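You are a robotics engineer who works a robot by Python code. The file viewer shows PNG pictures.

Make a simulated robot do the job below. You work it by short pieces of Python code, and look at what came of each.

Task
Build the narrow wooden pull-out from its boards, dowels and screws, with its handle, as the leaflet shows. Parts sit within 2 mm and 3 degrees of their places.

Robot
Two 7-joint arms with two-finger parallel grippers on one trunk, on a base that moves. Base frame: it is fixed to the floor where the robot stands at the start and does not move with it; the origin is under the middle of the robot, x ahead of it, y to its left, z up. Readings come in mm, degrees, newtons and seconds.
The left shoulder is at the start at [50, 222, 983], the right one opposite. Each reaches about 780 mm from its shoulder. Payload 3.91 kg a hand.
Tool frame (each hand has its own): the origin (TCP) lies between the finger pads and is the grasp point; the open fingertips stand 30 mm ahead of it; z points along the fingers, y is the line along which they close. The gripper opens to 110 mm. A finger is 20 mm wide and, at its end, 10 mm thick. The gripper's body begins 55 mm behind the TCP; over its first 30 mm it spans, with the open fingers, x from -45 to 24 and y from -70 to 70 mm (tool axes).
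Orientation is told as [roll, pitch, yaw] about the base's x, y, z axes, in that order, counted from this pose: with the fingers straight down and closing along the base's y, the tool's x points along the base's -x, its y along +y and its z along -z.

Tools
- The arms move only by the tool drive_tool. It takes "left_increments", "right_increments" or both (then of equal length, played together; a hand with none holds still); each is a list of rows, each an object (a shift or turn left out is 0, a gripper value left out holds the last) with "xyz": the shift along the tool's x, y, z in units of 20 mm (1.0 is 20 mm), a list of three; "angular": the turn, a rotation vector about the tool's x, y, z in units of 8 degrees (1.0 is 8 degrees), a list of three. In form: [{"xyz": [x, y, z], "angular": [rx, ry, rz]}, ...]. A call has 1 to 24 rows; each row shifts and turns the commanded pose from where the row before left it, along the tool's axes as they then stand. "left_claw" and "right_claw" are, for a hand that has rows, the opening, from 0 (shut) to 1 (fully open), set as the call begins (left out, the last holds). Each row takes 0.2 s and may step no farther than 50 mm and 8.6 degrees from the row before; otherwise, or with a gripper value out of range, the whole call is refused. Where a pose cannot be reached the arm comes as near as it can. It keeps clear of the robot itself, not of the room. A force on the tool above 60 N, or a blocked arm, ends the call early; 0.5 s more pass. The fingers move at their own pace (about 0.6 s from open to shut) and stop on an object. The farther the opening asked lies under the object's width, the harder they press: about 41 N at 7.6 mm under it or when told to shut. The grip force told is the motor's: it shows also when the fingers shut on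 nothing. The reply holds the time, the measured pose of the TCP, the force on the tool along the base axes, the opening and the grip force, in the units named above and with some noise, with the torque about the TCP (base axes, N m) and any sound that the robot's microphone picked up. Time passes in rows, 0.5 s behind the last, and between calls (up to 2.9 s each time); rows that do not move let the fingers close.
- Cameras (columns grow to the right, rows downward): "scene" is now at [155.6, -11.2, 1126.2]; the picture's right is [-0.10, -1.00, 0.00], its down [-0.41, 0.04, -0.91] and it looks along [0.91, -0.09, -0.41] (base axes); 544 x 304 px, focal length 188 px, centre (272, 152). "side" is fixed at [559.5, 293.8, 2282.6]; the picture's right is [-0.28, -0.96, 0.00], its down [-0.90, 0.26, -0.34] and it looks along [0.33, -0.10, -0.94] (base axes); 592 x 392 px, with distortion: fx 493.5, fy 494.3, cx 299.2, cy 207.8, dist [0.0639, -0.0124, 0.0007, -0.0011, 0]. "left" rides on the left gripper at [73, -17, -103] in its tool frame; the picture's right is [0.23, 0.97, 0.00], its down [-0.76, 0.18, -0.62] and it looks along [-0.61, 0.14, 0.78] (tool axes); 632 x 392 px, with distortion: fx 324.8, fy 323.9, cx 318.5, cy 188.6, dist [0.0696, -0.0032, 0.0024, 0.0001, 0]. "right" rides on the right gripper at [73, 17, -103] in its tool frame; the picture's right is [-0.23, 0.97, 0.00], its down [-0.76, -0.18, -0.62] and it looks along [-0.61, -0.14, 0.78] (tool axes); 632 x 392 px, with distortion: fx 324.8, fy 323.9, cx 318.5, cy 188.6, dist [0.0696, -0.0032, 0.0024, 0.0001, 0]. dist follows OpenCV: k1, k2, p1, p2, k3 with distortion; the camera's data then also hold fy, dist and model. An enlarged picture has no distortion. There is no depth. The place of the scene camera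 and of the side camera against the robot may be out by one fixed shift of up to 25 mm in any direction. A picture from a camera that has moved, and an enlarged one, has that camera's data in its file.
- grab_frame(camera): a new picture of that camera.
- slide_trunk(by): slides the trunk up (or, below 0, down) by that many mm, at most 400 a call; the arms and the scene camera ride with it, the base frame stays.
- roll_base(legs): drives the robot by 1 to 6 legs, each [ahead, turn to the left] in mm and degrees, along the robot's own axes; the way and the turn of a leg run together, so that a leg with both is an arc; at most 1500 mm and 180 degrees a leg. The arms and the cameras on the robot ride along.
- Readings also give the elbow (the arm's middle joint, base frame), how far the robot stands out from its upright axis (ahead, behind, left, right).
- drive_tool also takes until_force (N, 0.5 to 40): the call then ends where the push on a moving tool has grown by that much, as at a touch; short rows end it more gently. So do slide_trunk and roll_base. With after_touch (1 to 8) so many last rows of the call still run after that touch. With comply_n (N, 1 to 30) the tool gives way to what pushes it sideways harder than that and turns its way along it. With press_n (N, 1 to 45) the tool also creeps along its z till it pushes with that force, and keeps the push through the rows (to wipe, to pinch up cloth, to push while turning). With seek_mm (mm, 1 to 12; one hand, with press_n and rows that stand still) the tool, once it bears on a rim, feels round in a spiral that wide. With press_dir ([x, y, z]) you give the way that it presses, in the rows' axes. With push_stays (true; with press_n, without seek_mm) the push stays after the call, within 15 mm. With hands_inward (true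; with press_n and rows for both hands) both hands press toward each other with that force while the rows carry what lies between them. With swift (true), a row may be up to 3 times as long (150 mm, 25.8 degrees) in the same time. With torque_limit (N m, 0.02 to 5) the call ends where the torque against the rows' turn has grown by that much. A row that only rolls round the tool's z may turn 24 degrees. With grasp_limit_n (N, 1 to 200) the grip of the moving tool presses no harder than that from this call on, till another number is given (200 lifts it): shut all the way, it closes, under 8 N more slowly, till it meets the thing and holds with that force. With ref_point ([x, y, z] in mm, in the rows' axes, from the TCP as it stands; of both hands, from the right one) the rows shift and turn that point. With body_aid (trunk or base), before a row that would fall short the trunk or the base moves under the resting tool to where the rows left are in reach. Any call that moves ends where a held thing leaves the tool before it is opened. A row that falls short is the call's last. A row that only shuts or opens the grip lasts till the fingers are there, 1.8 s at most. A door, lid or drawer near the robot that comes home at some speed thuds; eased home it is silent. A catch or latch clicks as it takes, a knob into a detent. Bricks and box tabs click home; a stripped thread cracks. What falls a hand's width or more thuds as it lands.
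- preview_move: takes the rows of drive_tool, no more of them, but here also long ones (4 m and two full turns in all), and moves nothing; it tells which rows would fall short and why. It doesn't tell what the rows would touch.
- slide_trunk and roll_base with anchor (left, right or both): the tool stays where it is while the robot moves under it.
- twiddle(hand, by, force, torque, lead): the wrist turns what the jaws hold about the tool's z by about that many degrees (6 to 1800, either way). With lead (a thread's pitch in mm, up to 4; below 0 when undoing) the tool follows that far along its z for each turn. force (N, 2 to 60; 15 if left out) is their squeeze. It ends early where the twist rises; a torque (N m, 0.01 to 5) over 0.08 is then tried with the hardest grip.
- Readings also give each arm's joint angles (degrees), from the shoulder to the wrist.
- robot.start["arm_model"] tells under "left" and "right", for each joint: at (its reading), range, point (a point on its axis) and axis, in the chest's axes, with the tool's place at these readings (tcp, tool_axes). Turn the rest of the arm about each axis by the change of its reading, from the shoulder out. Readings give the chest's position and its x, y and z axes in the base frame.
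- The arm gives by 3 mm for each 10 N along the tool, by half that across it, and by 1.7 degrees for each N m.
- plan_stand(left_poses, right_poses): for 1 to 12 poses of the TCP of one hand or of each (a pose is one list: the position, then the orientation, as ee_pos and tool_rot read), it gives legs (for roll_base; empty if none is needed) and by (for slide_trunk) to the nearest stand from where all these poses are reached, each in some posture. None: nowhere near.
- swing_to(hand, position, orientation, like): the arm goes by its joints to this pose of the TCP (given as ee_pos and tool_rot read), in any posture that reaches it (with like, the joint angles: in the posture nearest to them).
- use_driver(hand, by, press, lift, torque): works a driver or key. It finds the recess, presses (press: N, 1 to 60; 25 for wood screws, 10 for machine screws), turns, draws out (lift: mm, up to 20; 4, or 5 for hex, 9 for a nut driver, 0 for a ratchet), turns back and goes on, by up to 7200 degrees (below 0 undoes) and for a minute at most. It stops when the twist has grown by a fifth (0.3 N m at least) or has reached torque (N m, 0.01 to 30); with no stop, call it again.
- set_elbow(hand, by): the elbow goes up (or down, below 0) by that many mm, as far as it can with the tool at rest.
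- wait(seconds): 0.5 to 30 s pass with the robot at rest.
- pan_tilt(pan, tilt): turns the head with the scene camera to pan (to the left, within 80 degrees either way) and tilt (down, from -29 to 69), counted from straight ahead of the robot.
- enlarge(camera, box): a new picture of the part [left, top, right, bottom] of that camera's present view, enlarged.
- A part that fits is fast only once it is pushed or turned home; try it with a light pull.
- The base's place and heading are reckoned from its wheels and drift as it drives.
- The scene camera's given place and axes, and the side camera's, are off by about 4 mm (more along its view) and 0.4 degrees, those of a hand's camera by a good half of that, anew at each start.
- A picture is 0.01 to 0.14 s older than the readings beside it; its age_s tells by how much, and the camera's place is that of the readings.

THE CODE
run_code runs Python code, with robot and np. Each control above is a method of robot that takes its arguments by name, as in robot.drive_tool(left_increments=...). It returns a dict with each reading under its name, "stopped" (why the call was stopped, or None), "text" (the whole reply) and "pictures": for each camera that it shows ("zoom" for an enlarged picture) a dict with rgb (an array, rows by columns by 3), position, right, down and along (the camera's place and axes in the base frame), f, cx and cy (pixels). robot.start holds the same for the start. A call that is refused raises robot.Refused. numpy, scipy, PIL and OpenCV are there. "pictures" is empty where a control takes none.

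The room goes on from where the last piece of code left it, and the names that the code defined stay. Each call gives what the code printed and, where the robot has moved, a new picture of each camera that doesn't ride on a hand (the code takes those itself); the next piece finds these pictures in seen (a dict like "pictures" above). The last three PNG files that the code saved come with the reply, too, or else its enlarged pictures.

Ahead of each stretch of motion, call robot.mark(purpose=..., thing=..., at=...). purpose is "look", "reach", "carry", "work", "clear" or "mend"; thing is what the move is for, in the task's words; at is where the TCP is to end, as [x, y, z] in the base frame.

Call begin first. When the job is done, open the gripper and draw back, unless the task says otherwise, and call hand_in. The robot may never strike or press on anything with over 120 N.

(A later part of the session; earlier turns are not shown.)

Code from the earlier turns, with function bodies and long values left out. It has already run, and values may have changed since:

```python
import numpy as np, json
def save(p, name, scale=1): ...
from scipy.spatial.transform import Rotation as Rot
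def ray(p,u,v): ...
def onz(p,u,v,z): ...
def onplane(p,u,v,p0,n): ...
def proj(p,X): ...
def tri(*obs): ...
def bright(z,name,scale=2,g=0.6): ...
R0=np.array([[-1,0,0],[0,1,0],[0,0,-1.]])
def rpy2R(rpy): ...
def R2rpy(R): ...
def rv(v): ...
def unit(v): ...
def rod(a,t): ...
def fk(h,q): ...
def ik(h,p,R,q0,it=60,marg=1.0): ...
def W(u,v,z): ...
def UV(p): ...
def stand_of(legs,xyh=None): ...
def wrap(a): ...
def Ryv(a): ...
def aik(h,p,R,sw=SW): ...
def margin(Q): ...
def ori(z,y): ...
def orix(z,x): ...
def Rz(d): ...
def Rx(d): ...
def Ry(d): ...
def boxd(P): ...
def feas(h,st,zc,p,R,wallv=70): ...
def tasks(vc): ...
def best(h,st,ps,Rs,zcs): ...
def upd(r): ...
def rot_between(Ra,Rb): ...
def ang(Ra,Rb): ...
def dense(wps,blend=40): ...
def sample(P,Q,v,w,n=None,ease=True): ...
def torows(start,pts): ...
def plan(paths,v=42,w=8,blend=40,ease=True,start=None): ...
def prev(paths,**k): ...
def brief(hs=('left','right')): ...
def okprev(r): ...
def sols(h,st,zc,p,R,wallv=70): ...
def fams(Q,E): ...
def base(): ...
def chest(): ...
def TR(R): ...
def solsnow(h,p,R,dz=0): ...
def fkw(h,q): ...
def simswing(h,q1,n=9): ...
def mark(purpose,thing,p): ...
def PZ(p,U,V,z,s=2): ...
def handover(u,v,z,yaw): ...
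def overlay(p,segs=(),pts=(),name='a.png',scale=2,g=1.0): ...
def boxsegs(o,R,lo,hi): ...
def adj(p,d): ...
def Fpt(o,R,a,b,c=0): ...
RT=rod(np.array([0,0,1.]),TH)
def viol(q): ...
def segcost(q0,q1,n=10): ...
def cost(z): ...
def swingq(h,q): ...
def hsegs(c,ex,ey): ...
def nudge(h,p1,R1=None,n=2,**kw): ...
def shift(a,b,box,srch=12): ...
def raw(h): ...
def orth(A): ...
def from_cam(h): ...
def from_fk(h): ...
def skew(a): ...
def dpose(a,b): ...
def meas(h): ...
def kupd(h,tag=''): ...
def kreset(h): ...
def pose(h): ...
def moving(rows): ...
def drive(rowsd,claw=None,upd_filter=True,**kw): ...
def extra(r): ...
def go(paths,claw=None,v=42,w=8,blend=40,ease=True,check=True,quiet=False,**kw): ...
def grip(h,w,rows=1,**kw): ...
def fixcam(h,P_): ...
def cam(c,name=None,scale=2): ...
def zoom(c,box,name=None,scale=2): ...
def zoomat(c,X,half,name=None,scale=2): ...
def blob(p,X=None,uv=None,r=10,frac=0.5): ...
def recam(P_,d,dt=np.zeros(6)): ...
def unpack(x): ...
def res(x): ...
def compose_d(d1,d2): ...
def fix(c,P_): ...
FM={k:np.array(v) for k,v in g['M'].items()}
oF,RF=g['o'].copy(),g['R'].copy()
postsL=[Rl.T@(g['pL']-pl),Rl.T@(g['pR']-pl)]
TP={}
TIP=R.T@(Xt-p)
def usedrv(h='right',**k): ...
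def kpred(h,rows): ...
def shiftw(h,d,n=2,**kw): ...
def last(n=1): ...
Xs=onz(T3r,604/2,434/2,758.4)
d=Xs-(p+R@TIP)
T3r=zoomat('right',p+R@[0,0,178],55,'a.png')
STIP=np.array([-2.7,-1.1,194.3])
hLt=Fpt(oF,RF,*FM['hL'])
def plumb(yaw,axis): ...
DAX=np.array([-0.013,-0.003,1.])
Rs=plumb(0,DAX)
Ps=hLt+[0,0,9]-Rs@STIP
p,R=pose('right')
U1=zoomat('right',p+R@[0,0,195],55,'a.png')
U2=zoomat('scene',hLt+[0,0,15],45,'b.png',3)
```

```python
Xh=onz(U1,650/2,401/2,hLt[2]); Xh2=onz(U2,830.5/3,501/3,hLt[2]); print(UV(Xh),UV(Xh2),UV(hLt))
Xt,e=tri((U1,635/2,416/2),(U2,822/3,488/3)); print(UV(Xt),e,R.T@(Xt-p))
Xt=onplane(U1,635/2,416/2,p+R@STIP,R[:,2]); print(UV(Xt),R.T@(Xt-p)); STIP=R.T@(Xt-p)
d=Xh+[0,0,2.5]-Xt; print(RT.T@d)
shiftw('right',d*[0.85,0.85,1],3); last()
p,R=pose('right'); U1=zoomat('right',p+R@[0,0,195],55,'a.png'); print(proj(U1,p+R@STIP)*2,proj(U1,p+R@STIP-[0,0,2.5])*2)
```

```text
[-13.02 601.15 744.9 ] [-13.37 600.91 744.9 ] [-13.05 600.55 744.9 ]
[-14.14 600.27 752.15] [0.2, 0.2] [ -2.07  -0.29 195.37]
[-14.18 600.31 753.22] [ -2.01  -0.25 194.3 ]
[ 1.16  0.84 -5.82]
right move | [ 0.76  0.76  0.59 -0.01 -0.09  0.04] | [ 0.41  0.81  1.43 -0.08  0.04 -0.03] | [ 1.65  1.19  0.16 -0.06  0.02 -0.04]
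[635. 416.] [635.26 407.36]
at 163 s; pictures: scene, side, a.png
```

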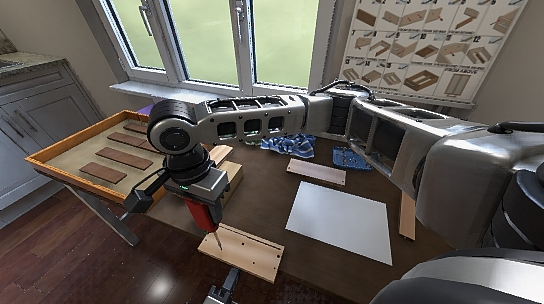

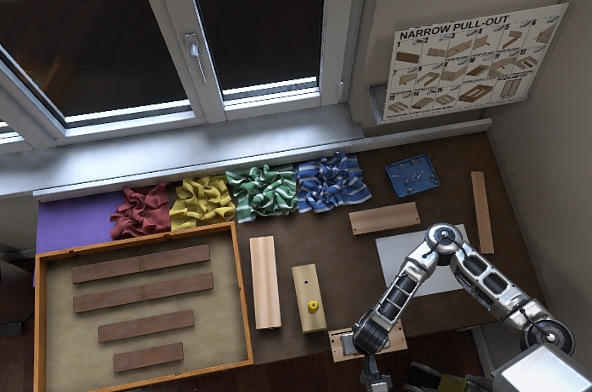

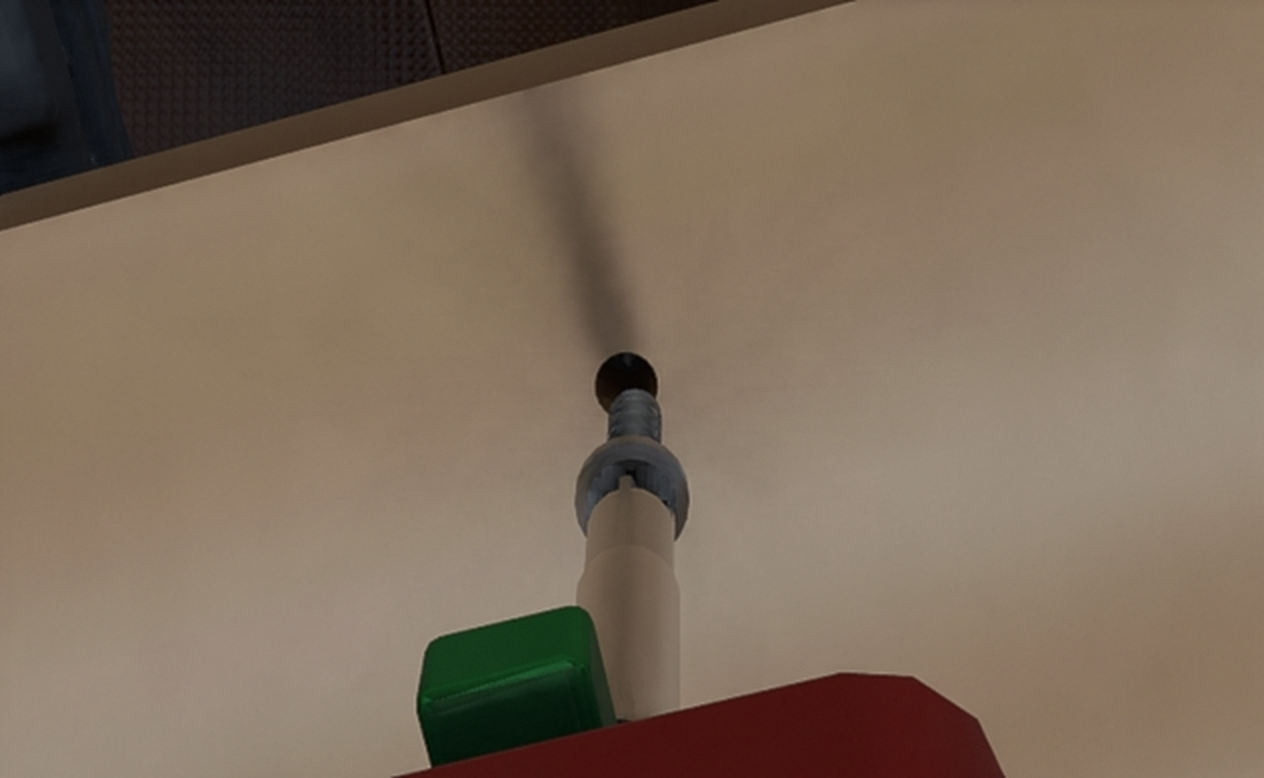

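```python
def aim(U_,px,gain=0.75,dz=0,n=3,zh=None):
    p,R=pose('right'); Xh=onz(U_,px[0]/2,px[1]/2,zh); d=Xh-(p+R@STIP); print('offset',RT.T@d); d[2]=0
    shiftw('right',d*gain+[0,0,dz],n)
    p,R=pose('right'); U=zoomat('right',p+R@[0,0,195],55,'a.png'); T=p+R@STIP; print('tip h',T[2]-zh,'target px',proj(U,[T[0],T[1],zh])*2); return U
U1=aim(U1,(626,382),zh=hLt[2])
```

```text
offset [-1.8  -0.29 -2.87]
tip h 2.9549694559457294 target px [635.29 405.8 ]
at 163 s; pictures: scene, side, a.png
```

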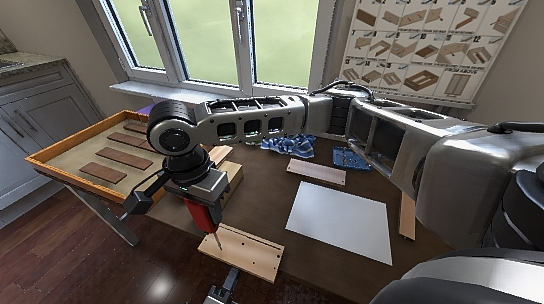

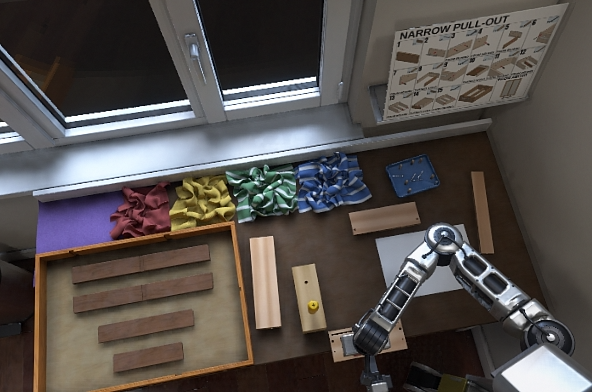

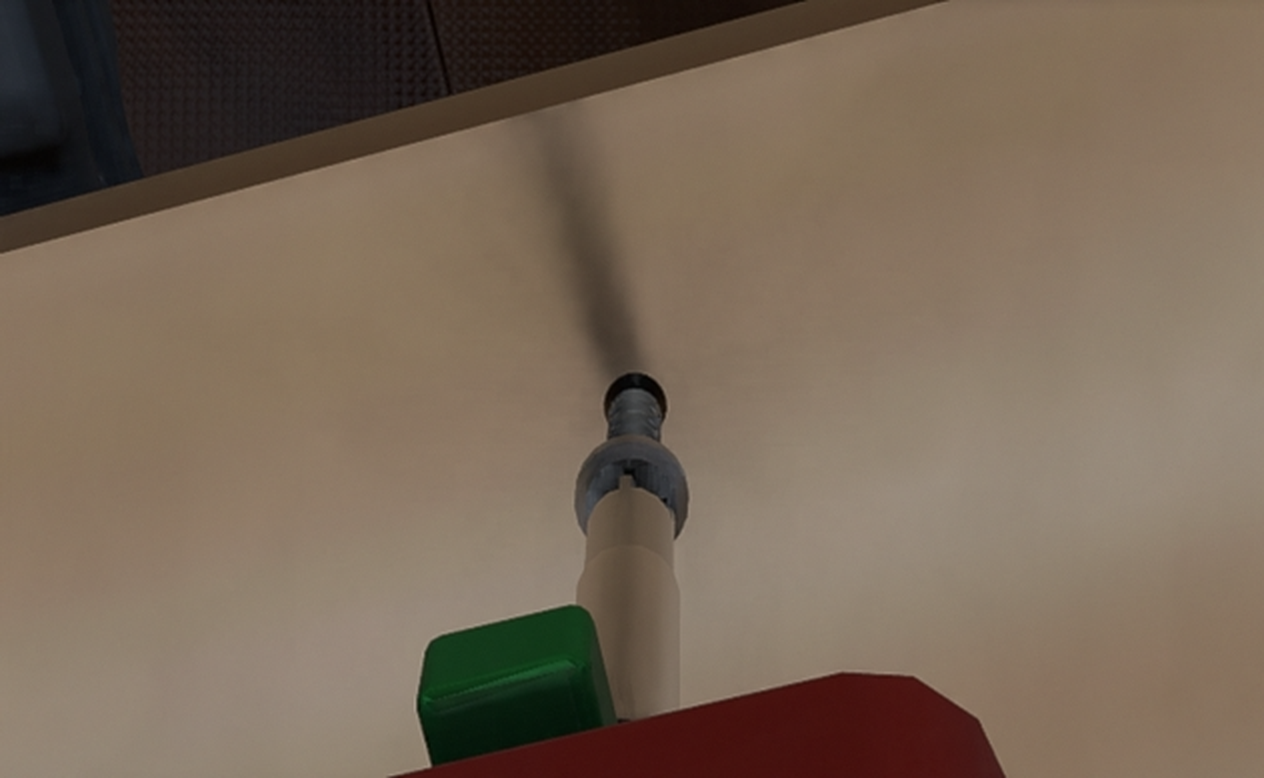

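```python
r=shiftw('right',[0,0,-7],8,until_force=2.5); brief(['right'])
p,R=pose('right'); U1=zoomat('right',p+R@[0,0,195],55,'a.png'); print('tip h',(p+R@STIP)[2]-hLt[2])
def boardcheck(name=None):
    Hc=zoomat('scene',W(-15,553,735),75,name,3); out={}
    for k in ('sL','sR','dL','dR','mid'):
        X=Fpt(oF,RF,*FM[k]); b=blob(Hc,X,r=9)
        if b is not None: out[k]=(RT.T@(onz(Hc,*b,X[2])-X))[:2].round(2)
    print(out); return Hc
Hc=boardcheck()
```

```text
right: uvz [-12.84 601.42 935.69] z_ax [-0.01  0.   -1.  ] x_ax [-1.    0.    0.01] F [-0.28 -0.23 -3.7 ] T [-0.    0.02  0.01] w 41.7 g 40.7
    q [72.4, 32.0, -80.3, 111.9, 76.6, -95.0, 133.8] elbow [ 173.68  378.72 1104.8 ]
tip h -3.5251052868276247
{'sL': array([-0.28,  0.22]), 'sR': array([-0.6,  0.3]), 'dL': array([ 7.01, -2.96]), 'dR': array([-0.68,  0.26]), 'mid': array([-0.43,  0.25])}
at 165 s; pictures: scene, side, a.png
```

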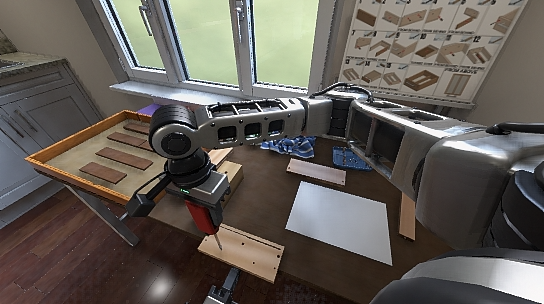

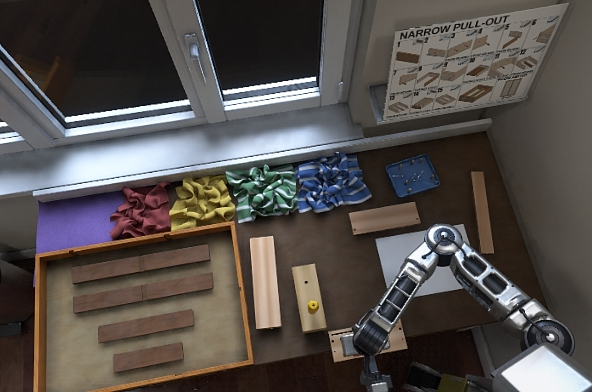

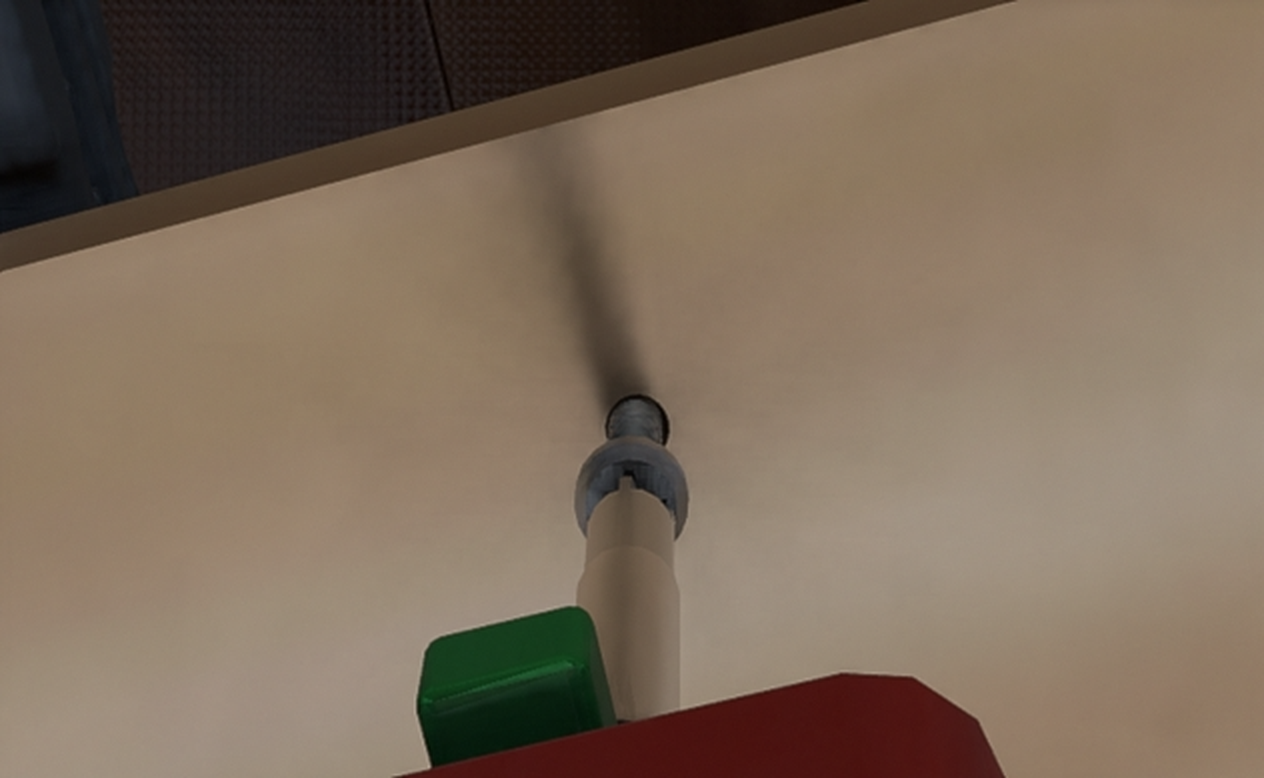

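```python
r=shiftw('right',[0,0,-15],12,until_force=2.5); brief()
p,R=pose('right'); print('tip h',(p+R@STIP)[2]-hLt[2])
Hc=boardcheck(); U2=zoomat('scene',hLt+[0,0,15],45,'b.png',2)
```

```text
STOPPED stopped in row 12 (right hand): the force on the tool changed by as much as was asked; the
left: uvz [-36.4  550.82 700.69] z_ax [1.   0.01 0.  ] x_ax [-0.01  1.   -0.  ] F [-1.33  0.28 -0.1 ] T [-0.03  0.06  0.01] w 10.9 g 41.0
    q [26.7, 10.3, -105.1, 58.1, -111.5, -49.6, 65.6] elbow [-406.79  626.3   912.2 ]
right: uvz [-12.49 601.91 922.71] z_ax [-0.01  0.   -1.  ] x_ax [-1.   -0.    0.01] F [-0.36 -0.44 -4.  ] T [-0.01 -0.03 -0.03] w 41.7 g 41.2
    q [71.0, 31.9, -81.2, 111.1, 74.9, -93.7, 133.2] elbow [ 172.19  378.58 1095.3 ]
tip h -16.497256704807455
{'sL': array([-0.22,  0.16]), 'sR': array([-0.55,  0.23]), 'dL': array([ 7.04, -2.81]), 'dR': array([-0.63,  0.19]), 'mid': array([-0.37,  0.18])}
at 168 s; pictures: scene, side, b.png
```

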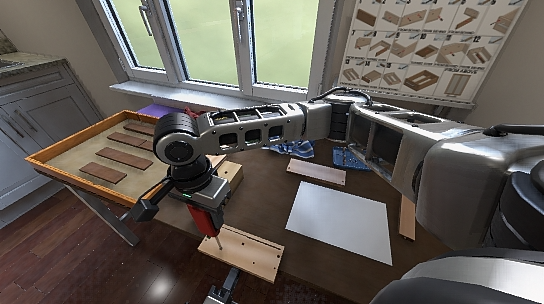

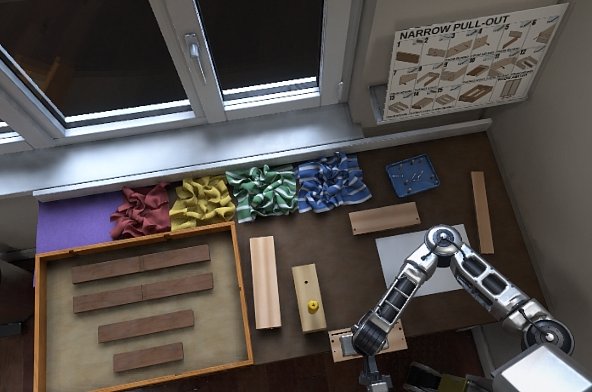

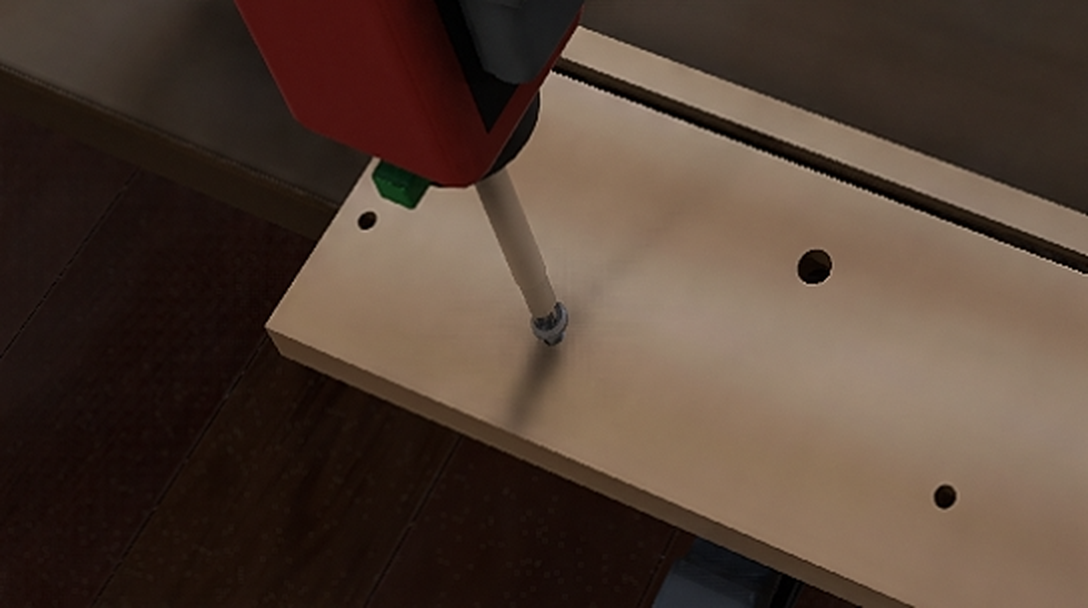

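```python
mark('work','handle screw 1 (drive it in)',p-[0,0,5])
r=usedrv(by=5400,press=12,lift=6); brief(['left'])
Hc=boardcheck('a.png'); Lc=cam('left','b.png')
```

```text
>> turned: 0.0
  >> stopped: it turns freely and follows no thread
stopped: it turns freely and follows no thread t 189.1
right: uvz [-10.83 601.49 918.54] z_ax [-0.02 -0.   -1.  ] x_ax [-1.    0.    0.02] F [ 0.02 -1.3  -4.  ] T [-0.04 -0.   -0.01] w 41.7 g 41.2
    q [70.0, 32.2, -80.7, 110.6, 74.6, -93.6, 132.3] elbow [ 174.7   372.19 1093.6 ]
left: uvz [-36.4  550.82 700.69] z_ax [1.   0.01 0.  ] x_ax [-0.01  1.   -0.  ] F [ 0.79 -0.93  0.  ] T [ 0.14  0.05 -0.05] w 10.9 g 41.4
    q [26.8, 10.3, -105.1, 58.2, -111.5, -49.5, 65.4] elbow [-406.79  626.3   912.2 ]
{'sL': array([-0.14, -1.32]), 'sR': array([ 1.72, -1.14]), 'dL': array([ 2.82, -3.07]), 'dR': array([ 1.59, -0.9 ]), 'mid': array([ 0.79, -0.97])}
at 189 s; pictures: scene, side, a.png, b.png
```

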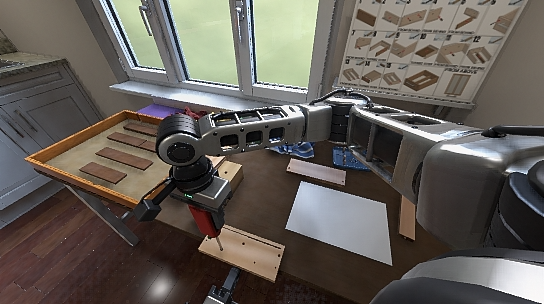

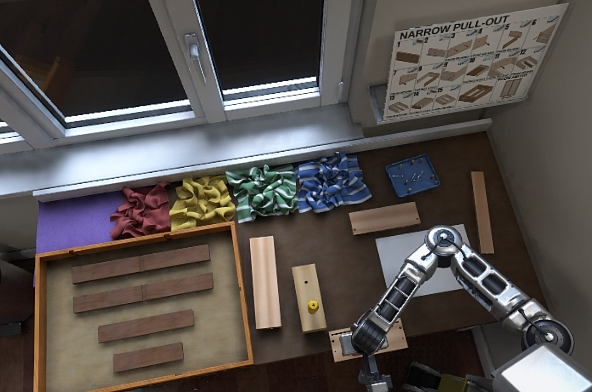

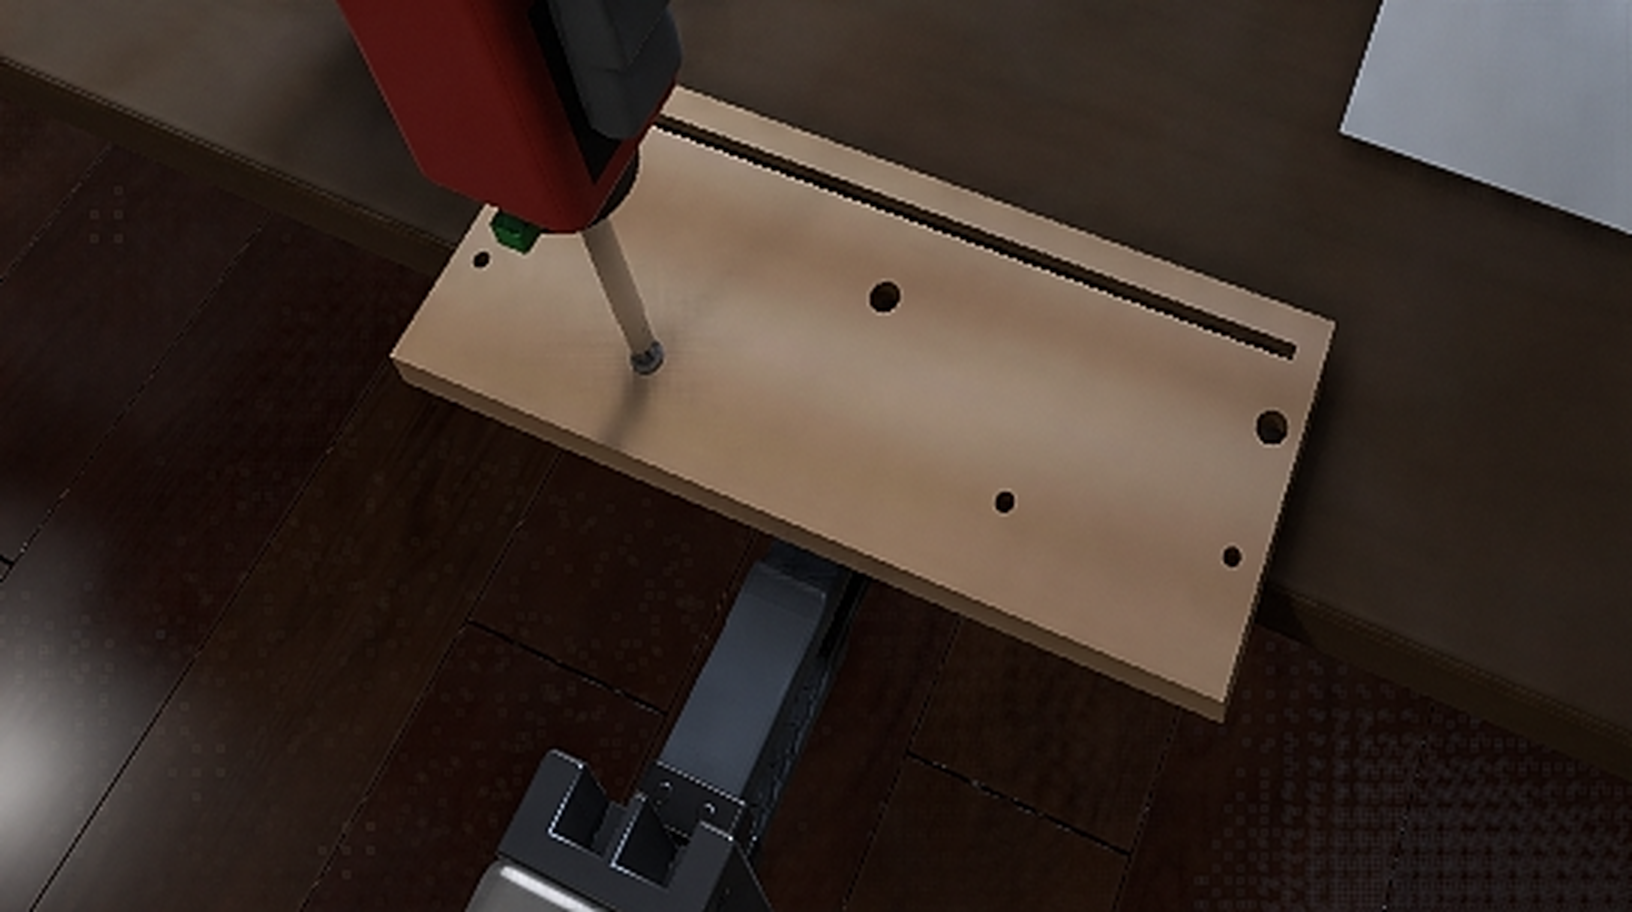

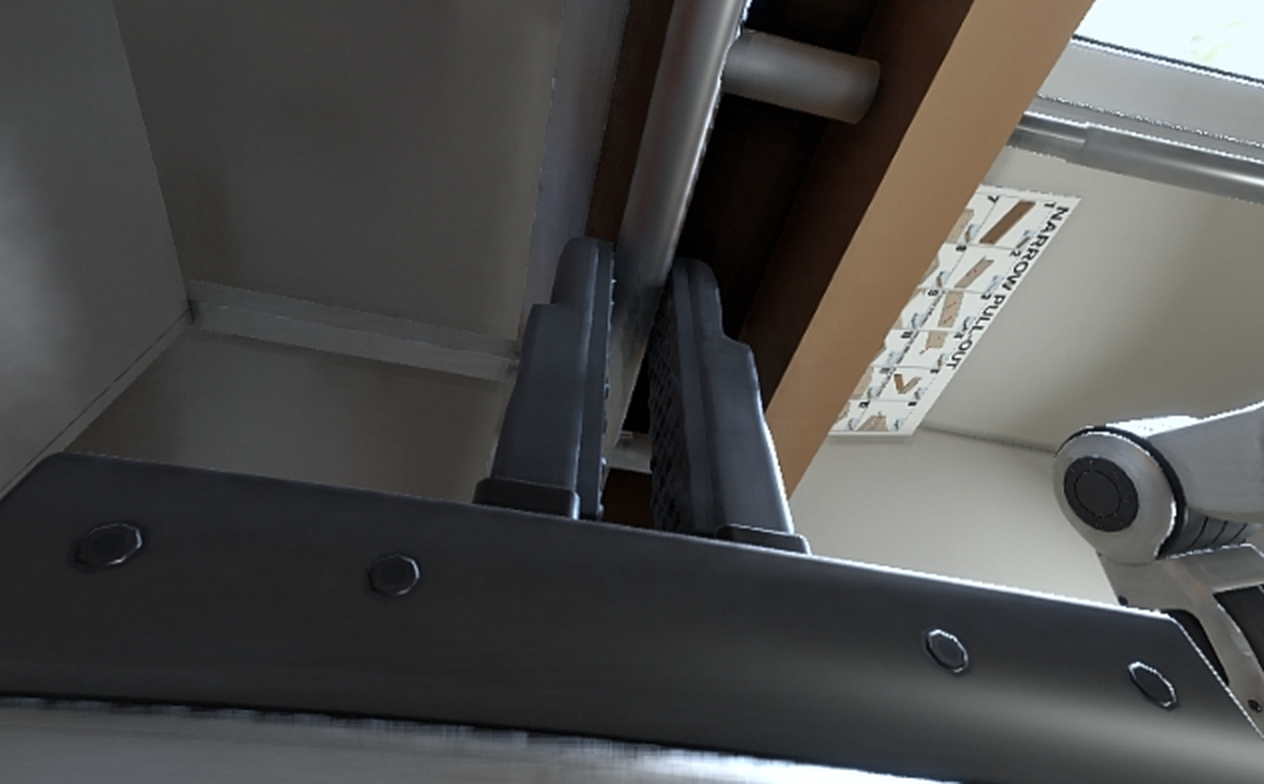

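```python
print(r['text'])
p,R=pose('right'); U1=zoomat('right',p+R@[0,0,180],55,'a.png'); U2=zoomat('scene',hLt+[0,0,5],45); save(U2['rgb'][100:200,222:322],'b.png',8)
Lz=zoom('left',[390,10,570,121]); bright(Lz,'c.png',2,0.6)
```

```text
t: 189.1
left_ee_pos: [598.9, 67.5, 698.4]
left_tool_rot: [89.8, -0.1, -95.0]
left_ft_force: [0.7, -1.0, 0.0]
left_ft_torque: [0.14, 0.04, -0.05]
left_grip_width: 10.9
left_grasp_force: 41.4
left_joint angles: [26.8, 10.3, -105.1, 58.2, -111.5, -49.5, 65.4]
left_elbow: [236.5, 178.2, 912.2]
right_ee_pos: [628.9, 115.9, 919.4]
right_tool_rot: [-0.1, 1.2, -5.5]
right_ft_force: [-0.1, -1.3, -4.0]
right_ft_torque: [-0.04, 0.0, -0.01]
right_grip_width: 41.7
right_grasp_force: 41.2
right_joint angles: [70.0, 32.2, -80.7, 110.6, 74.6, -93.6, 132.3]
right_elbow: [791.5, -129.5, 1093.6]
trunk travel left (down, up): [-421.0, 62.0]
robot x, y, heading: [319.2, -120.7, 50.5]
stands out: [443.0, 293.0, 327.0, 425.0]
chest position: [319.8, -123.0, 1178.3]
chest axes: [[0.6368, 0.771, -0.0003], [-0.771, 0.6368, 0.0001], [0.0003, 0.0001, 1.0]]
head pan, tilt: [-35.0, 40.1]
turned: 0.0
stopped: it turns freely and follows no thread
at 189 s; pictures: a.png, b.png, c.png
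```

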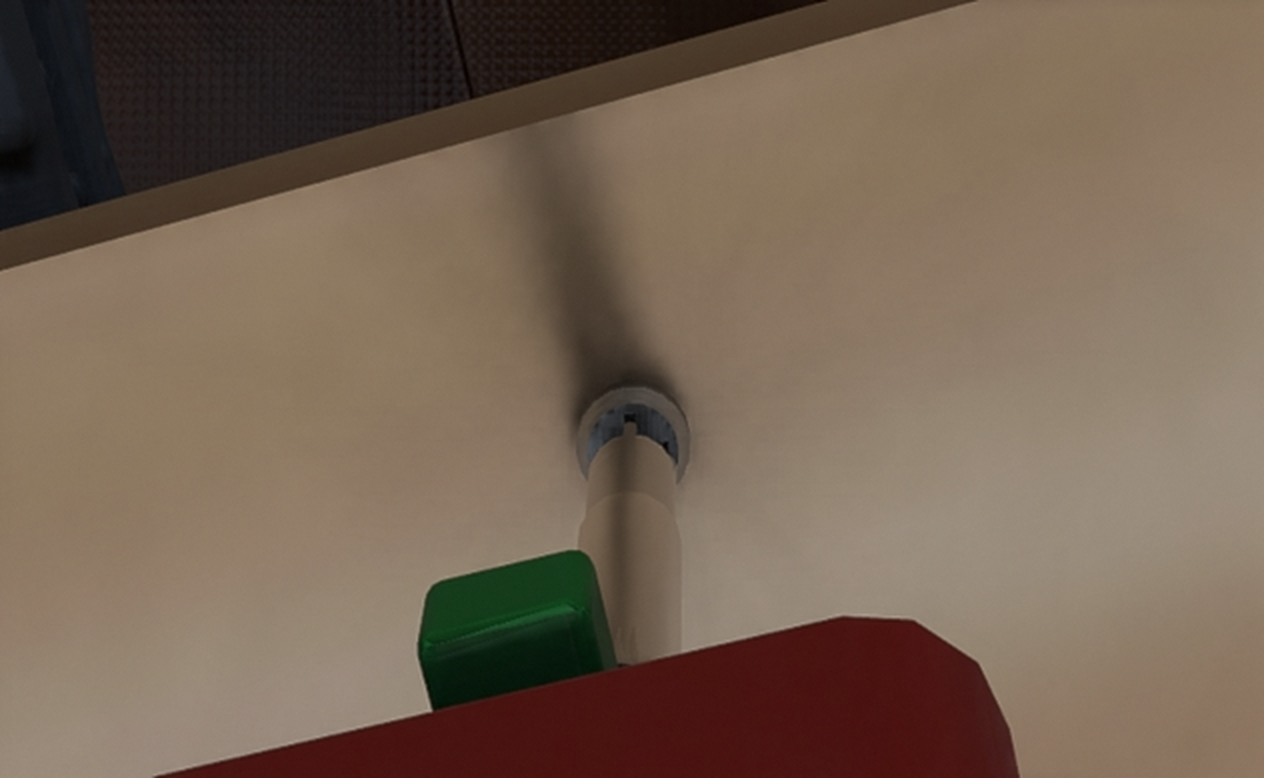

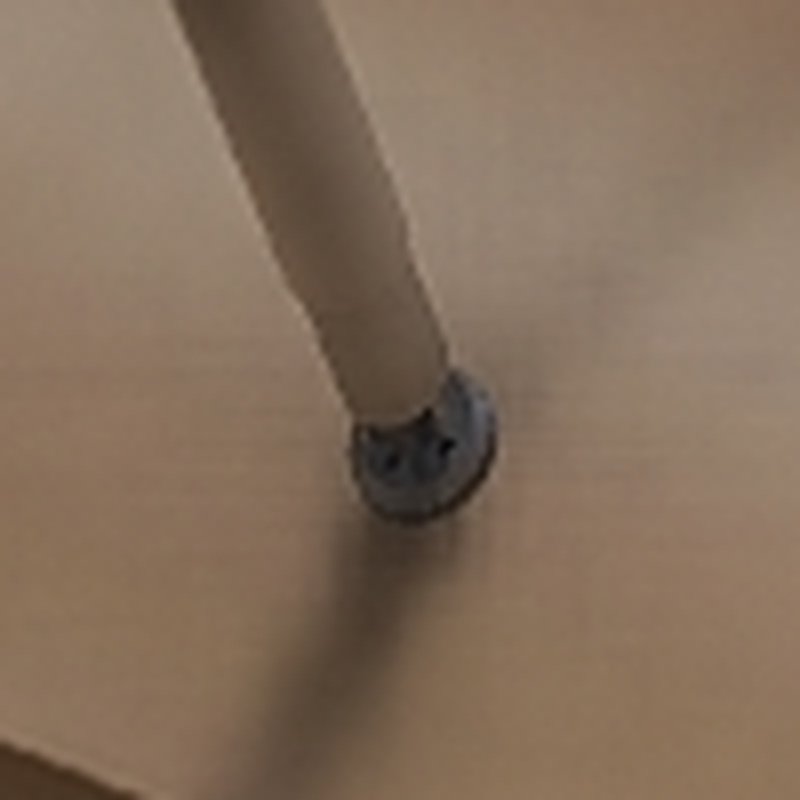

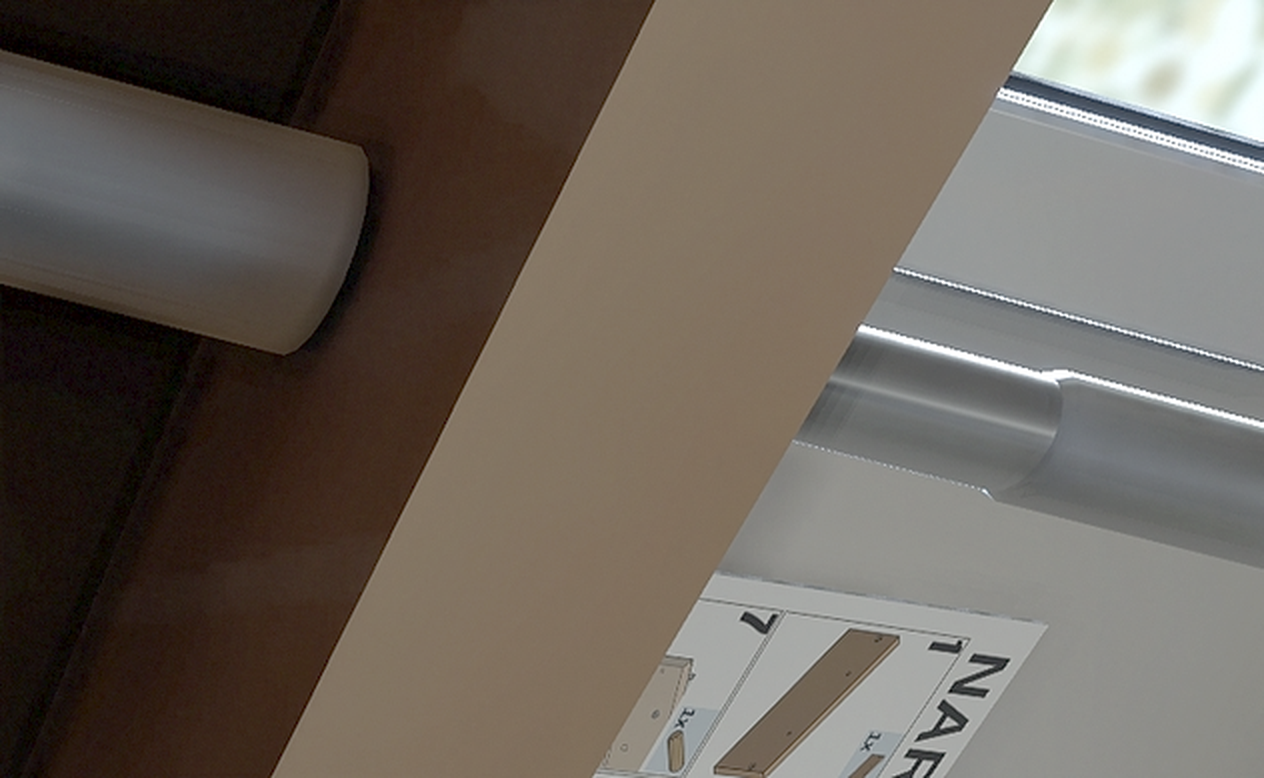

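```python
for nm,(U,V) in {'green corner a':(428,582),'green corner b':(580,550),'body corner':(845,617)}.items():
    print(nm,[ (R.T@(onplane(U1,U/2,V/2,p+R@[0,0,z],R[:,2])-p)).round(1) for z in (62,70,78)])
U2a=U2
r=shiftw('right',[0,0,5],4); brief()
p,R=pose('right'); U1=zoomat('right',p+R@[0,0,180],55,'a.png'); U2=zoomat('scene',hLt+[0,0,5],45); save(U2['rgb'][100:200,222:322],'b.png',8)
```

```text
green corner a [array([24. , -2.1, 62. ]), array([21.7, -3.2, 70. ]), array([19.4, -4.2, 78. ])]
green corner b [array([23.8,  4.5, 62. ]), array([21.5,  3.8, 70. ]), array([19.2,  3. , 78. ])]
body corner [array([18.6, 14.9, 62. ]), array([16. , 14.7, 70. ]), array([13.4, 14.4, 78. ])]
left: uvz [-36.4  550.82 700.69] z_ax [1.   0.01 0.  ] x_ax [-0.01  1.   -0.  ] F [ 0.04 -0.4   0.  ] T [ 0.05 -0.01 -0.06] w 10.9 g 41.0
    q [26.8, 10.3, -105.1, 58.1, -111.6, -49.6, 65.5] elbow [-406.79  626.3   912.2 ]
right: uvz [-10.98 601.66 923.59] z_ax [-0.02  0.   -1.  ] x_ax [-1.    0.    0.02] F [ 1.02 -0.2  -3.1 ] T [ 0.    0.   -0.03] w 41.7 g 40.7
    q [70.5, 32.2, -80.2, 110.9, 75.2, -94.1, 132.5] elbow [ 173.9   375.43 1090.9 ]
at 190 s; pictures: scene, side, a.png, b.png
```

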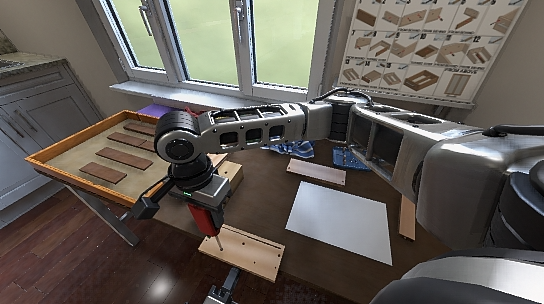

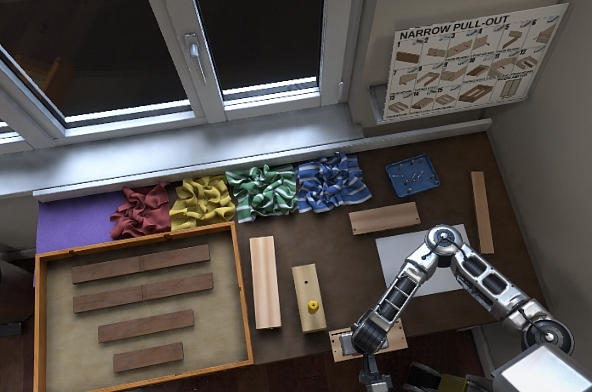

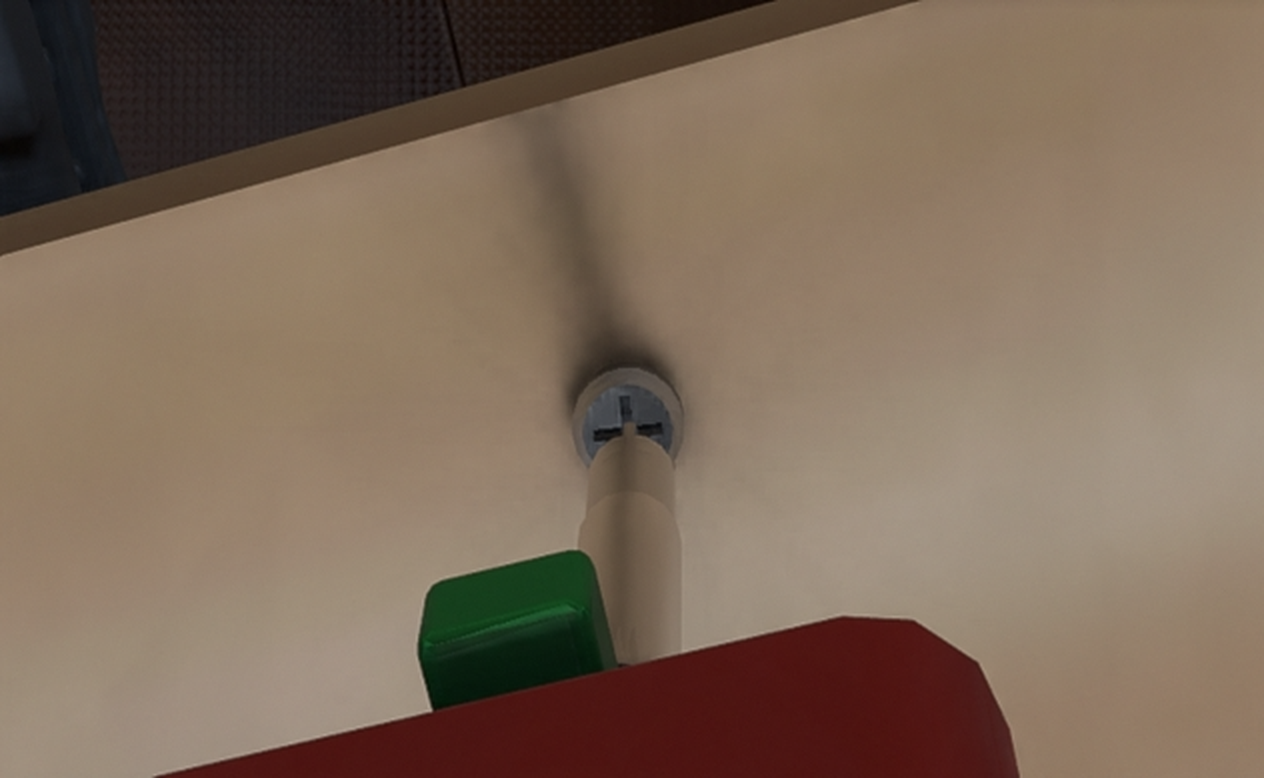

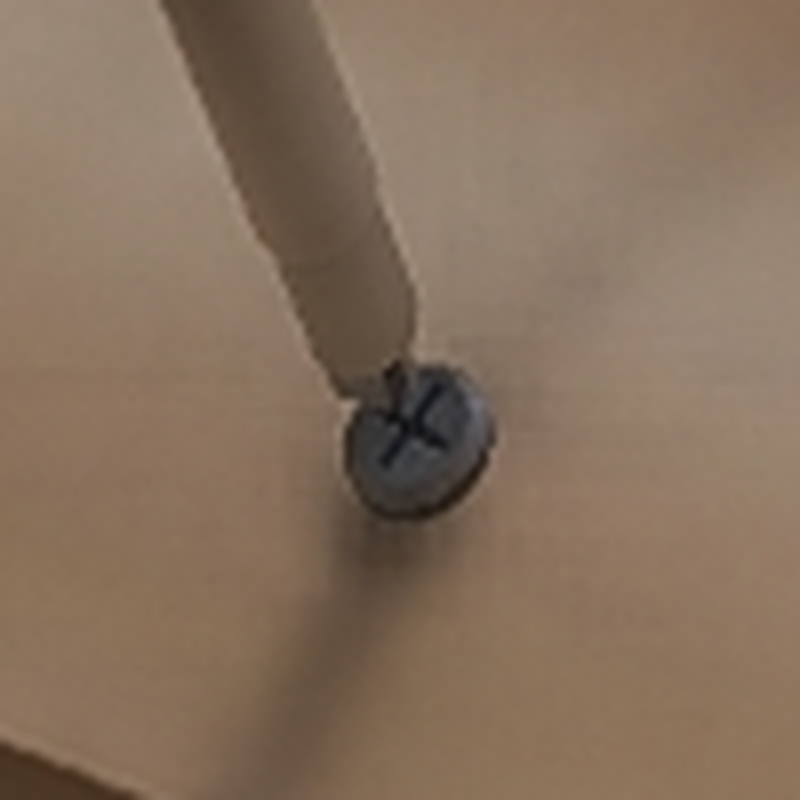

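```python
def boardfit(Hc,keys=('sL','sR','dL','dR','mid','hR'),z=None,r=9):
    A=[];B=[]
    for k in keys:
        X=Fpt(oF,RF,*FM[k]); b=blob(Hc,X,r=r)
        if b is not None: A.append([FM[k][1],FM[k][0]]); B.append(UV(onz(Hc,*b,X[2] if z is None else z))[:2])
    A=np.array(A);B=np.array(B); ok=np.ones(len(A),bool)
    for it in range(3):
        a=A[ok]-A[ok].mean(0); b=B[ok]-B[ok].mean(0); th=np.arctan2((a[:,0]*b[:,1]-a[:,1]*b[:,0]).sum(),(a*b).sum())
        R2_=np.array([[np.cos(th),-np.sin(th)],[np.sin(th),np.cos(th)]]); t=B[ok].mean(0)-R2_@A[ok].mean(0); e=np.linalg.norm(A@R2_.T+t-B,axis=1)
        if e[ok].max()<0.6: break
        ok[np.argmax(e*ok)]=False
    return t,np.degrees(th),e.round(2)
def yawof(R): a=RT.T@R[:,0]; return np.degrees(np.arctan2(-a[0],a[1]))
Rm1=plumb(20,DAX); m2=W(461.8,223.0,758.4)
mark('reach','handle screw 2',m2+[0,0,6]-Rm1@TIP)
p,R=pose('right'); Pm=m2+[0,0,8]-Rm1@TIP
go({'right':[p+[0,0,50],(Pm+RT@[-40,30,55],Rm1),(Pm+[0,0,30],Rm1),(Pm,Rm1)]},blend=22)
Hc=zoomat('scene',W(-15,553,735),75); print(boardfit(Hc)); kreset('left'); print('left yaw',yawof(pose('left')[1]),UV(pose('left')[0]))
p,R=pose('right'); T3r=zoomat('right',p+R@[0,0,178],55,'a.png'); print(proj(T3r,p+R@TIP)*2,proj(T3r,p+R@TIP-[0,0,8])*2)
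```

```text
right: uvz [460.73 223.6  938.51] z_ax [-0.01 -0.01 -1.  ] x_ax [-0.94 -0.34  0.01] F [-0.47 -0.35 -3.5 ] T [-0.01 -0.   -0.01] w 41.7 g 41.4
    q [61.4, 81.7, -65.6, 49.2, 89.3, -85.1, 2.6] elbow [ 190.45  133.31 1155.7 ]
(array([-33.07, 550.96]), np.float64(1.1042765785255584), array([0.07, 0.12, 0.14, 0.07, 0.04, 0.06]))
left yaw 0.2272160375408074 [-36.2  550.61 699.01]
[624.22 448.43] [626.1  416.94]
at 194 s; pictures: scene, side, a.png
```

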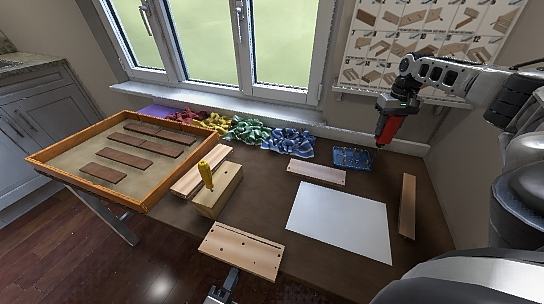

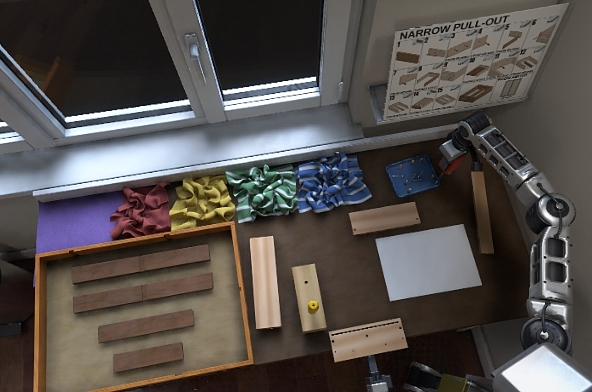

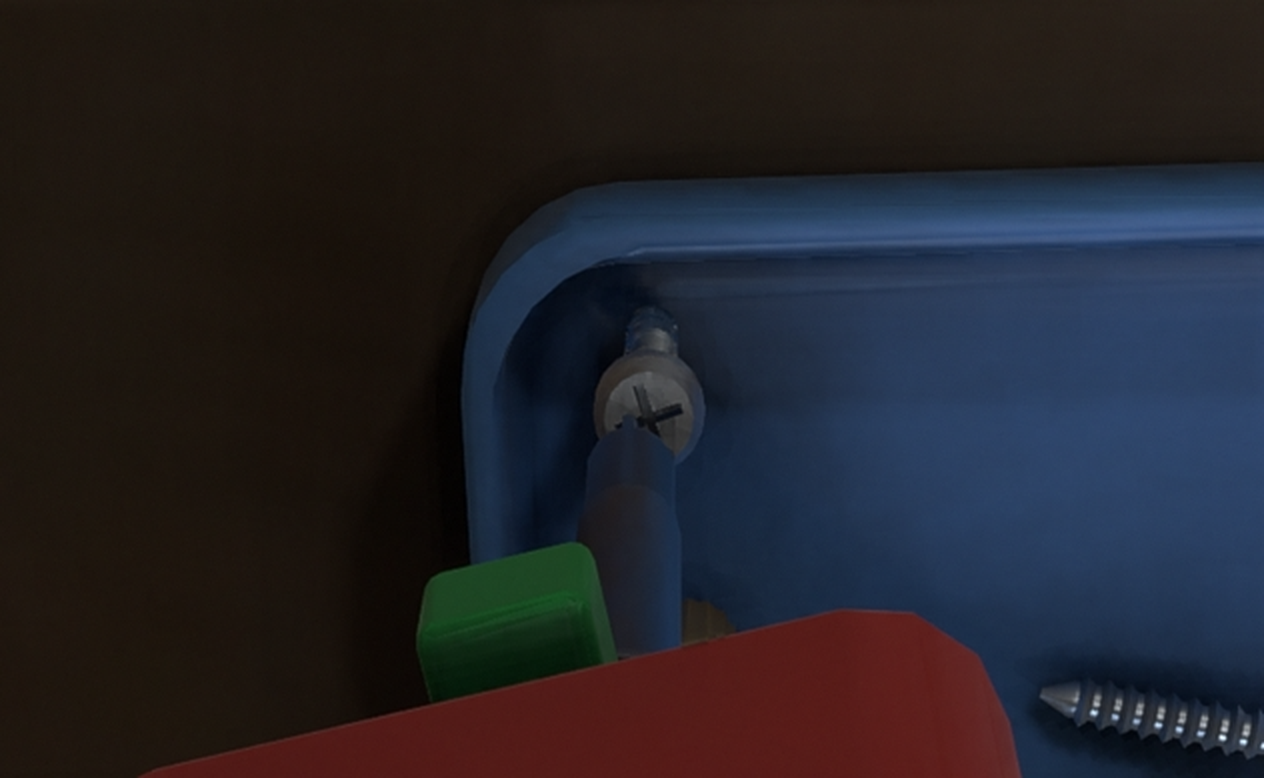

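```python
TIP=R.T@(onplane(T3r,629/2,448/2,p+R@TIP,R[:,2])-p); print(TIP)
Xs=onz(T3r,649/2,418/2,758.4); d=Xs-(p+R@TIP); d[2]=0; print(RT.T@d)
pl,Rl=pose('left'); PL=pl+Rl@postsL[0]; Rl1=Rz(0.9)@Rl; pl1=PL-Rl1@postsL[0]+[0,0,0.3]
rowsL=torows((pl,Rl),[(pl+(pl1-pl)*t,Rz(0.9*t)@Rl) for t in (1/3,2/3,1)])
rowsR=[{'xyz':[float(x) for x in R.T@(d*0.8)/20/3]}]*3
r=drive({'left':rowsL,'right':rowsR})
Hc=zoomat('scene',W(-15,553,735),75); print(boardfit(Hc)); print('left yaw',[round(yawof(m[1]),2) for m in meas('left')],UV(pose('left')[0]))
p,R=pose('right'); T3r=zoomat('right',p+R@[0,0,178],55,'a.png'); print(proj(T3r,p+R@TIP)*2,proj(T3r,p+R@TIP-[0,0,8])*2)
```

```text
[ -2.58  -0.69 172.34]
[-0.12  1.3   0.  ]
(array([-32.98, 550.93]), np.float64(1.0264185528227805), array([0.11, 0.07, 0.12, 0.05, 0.05, 0.07]))
left yaw [np.float64(1.3), np.float64(1.29), np.float64(1.29)] [-35.08 550.47 699.42]
[629. 448.] [630.75 416.55]
at 195 s; pictures: scene, side, a.png
```

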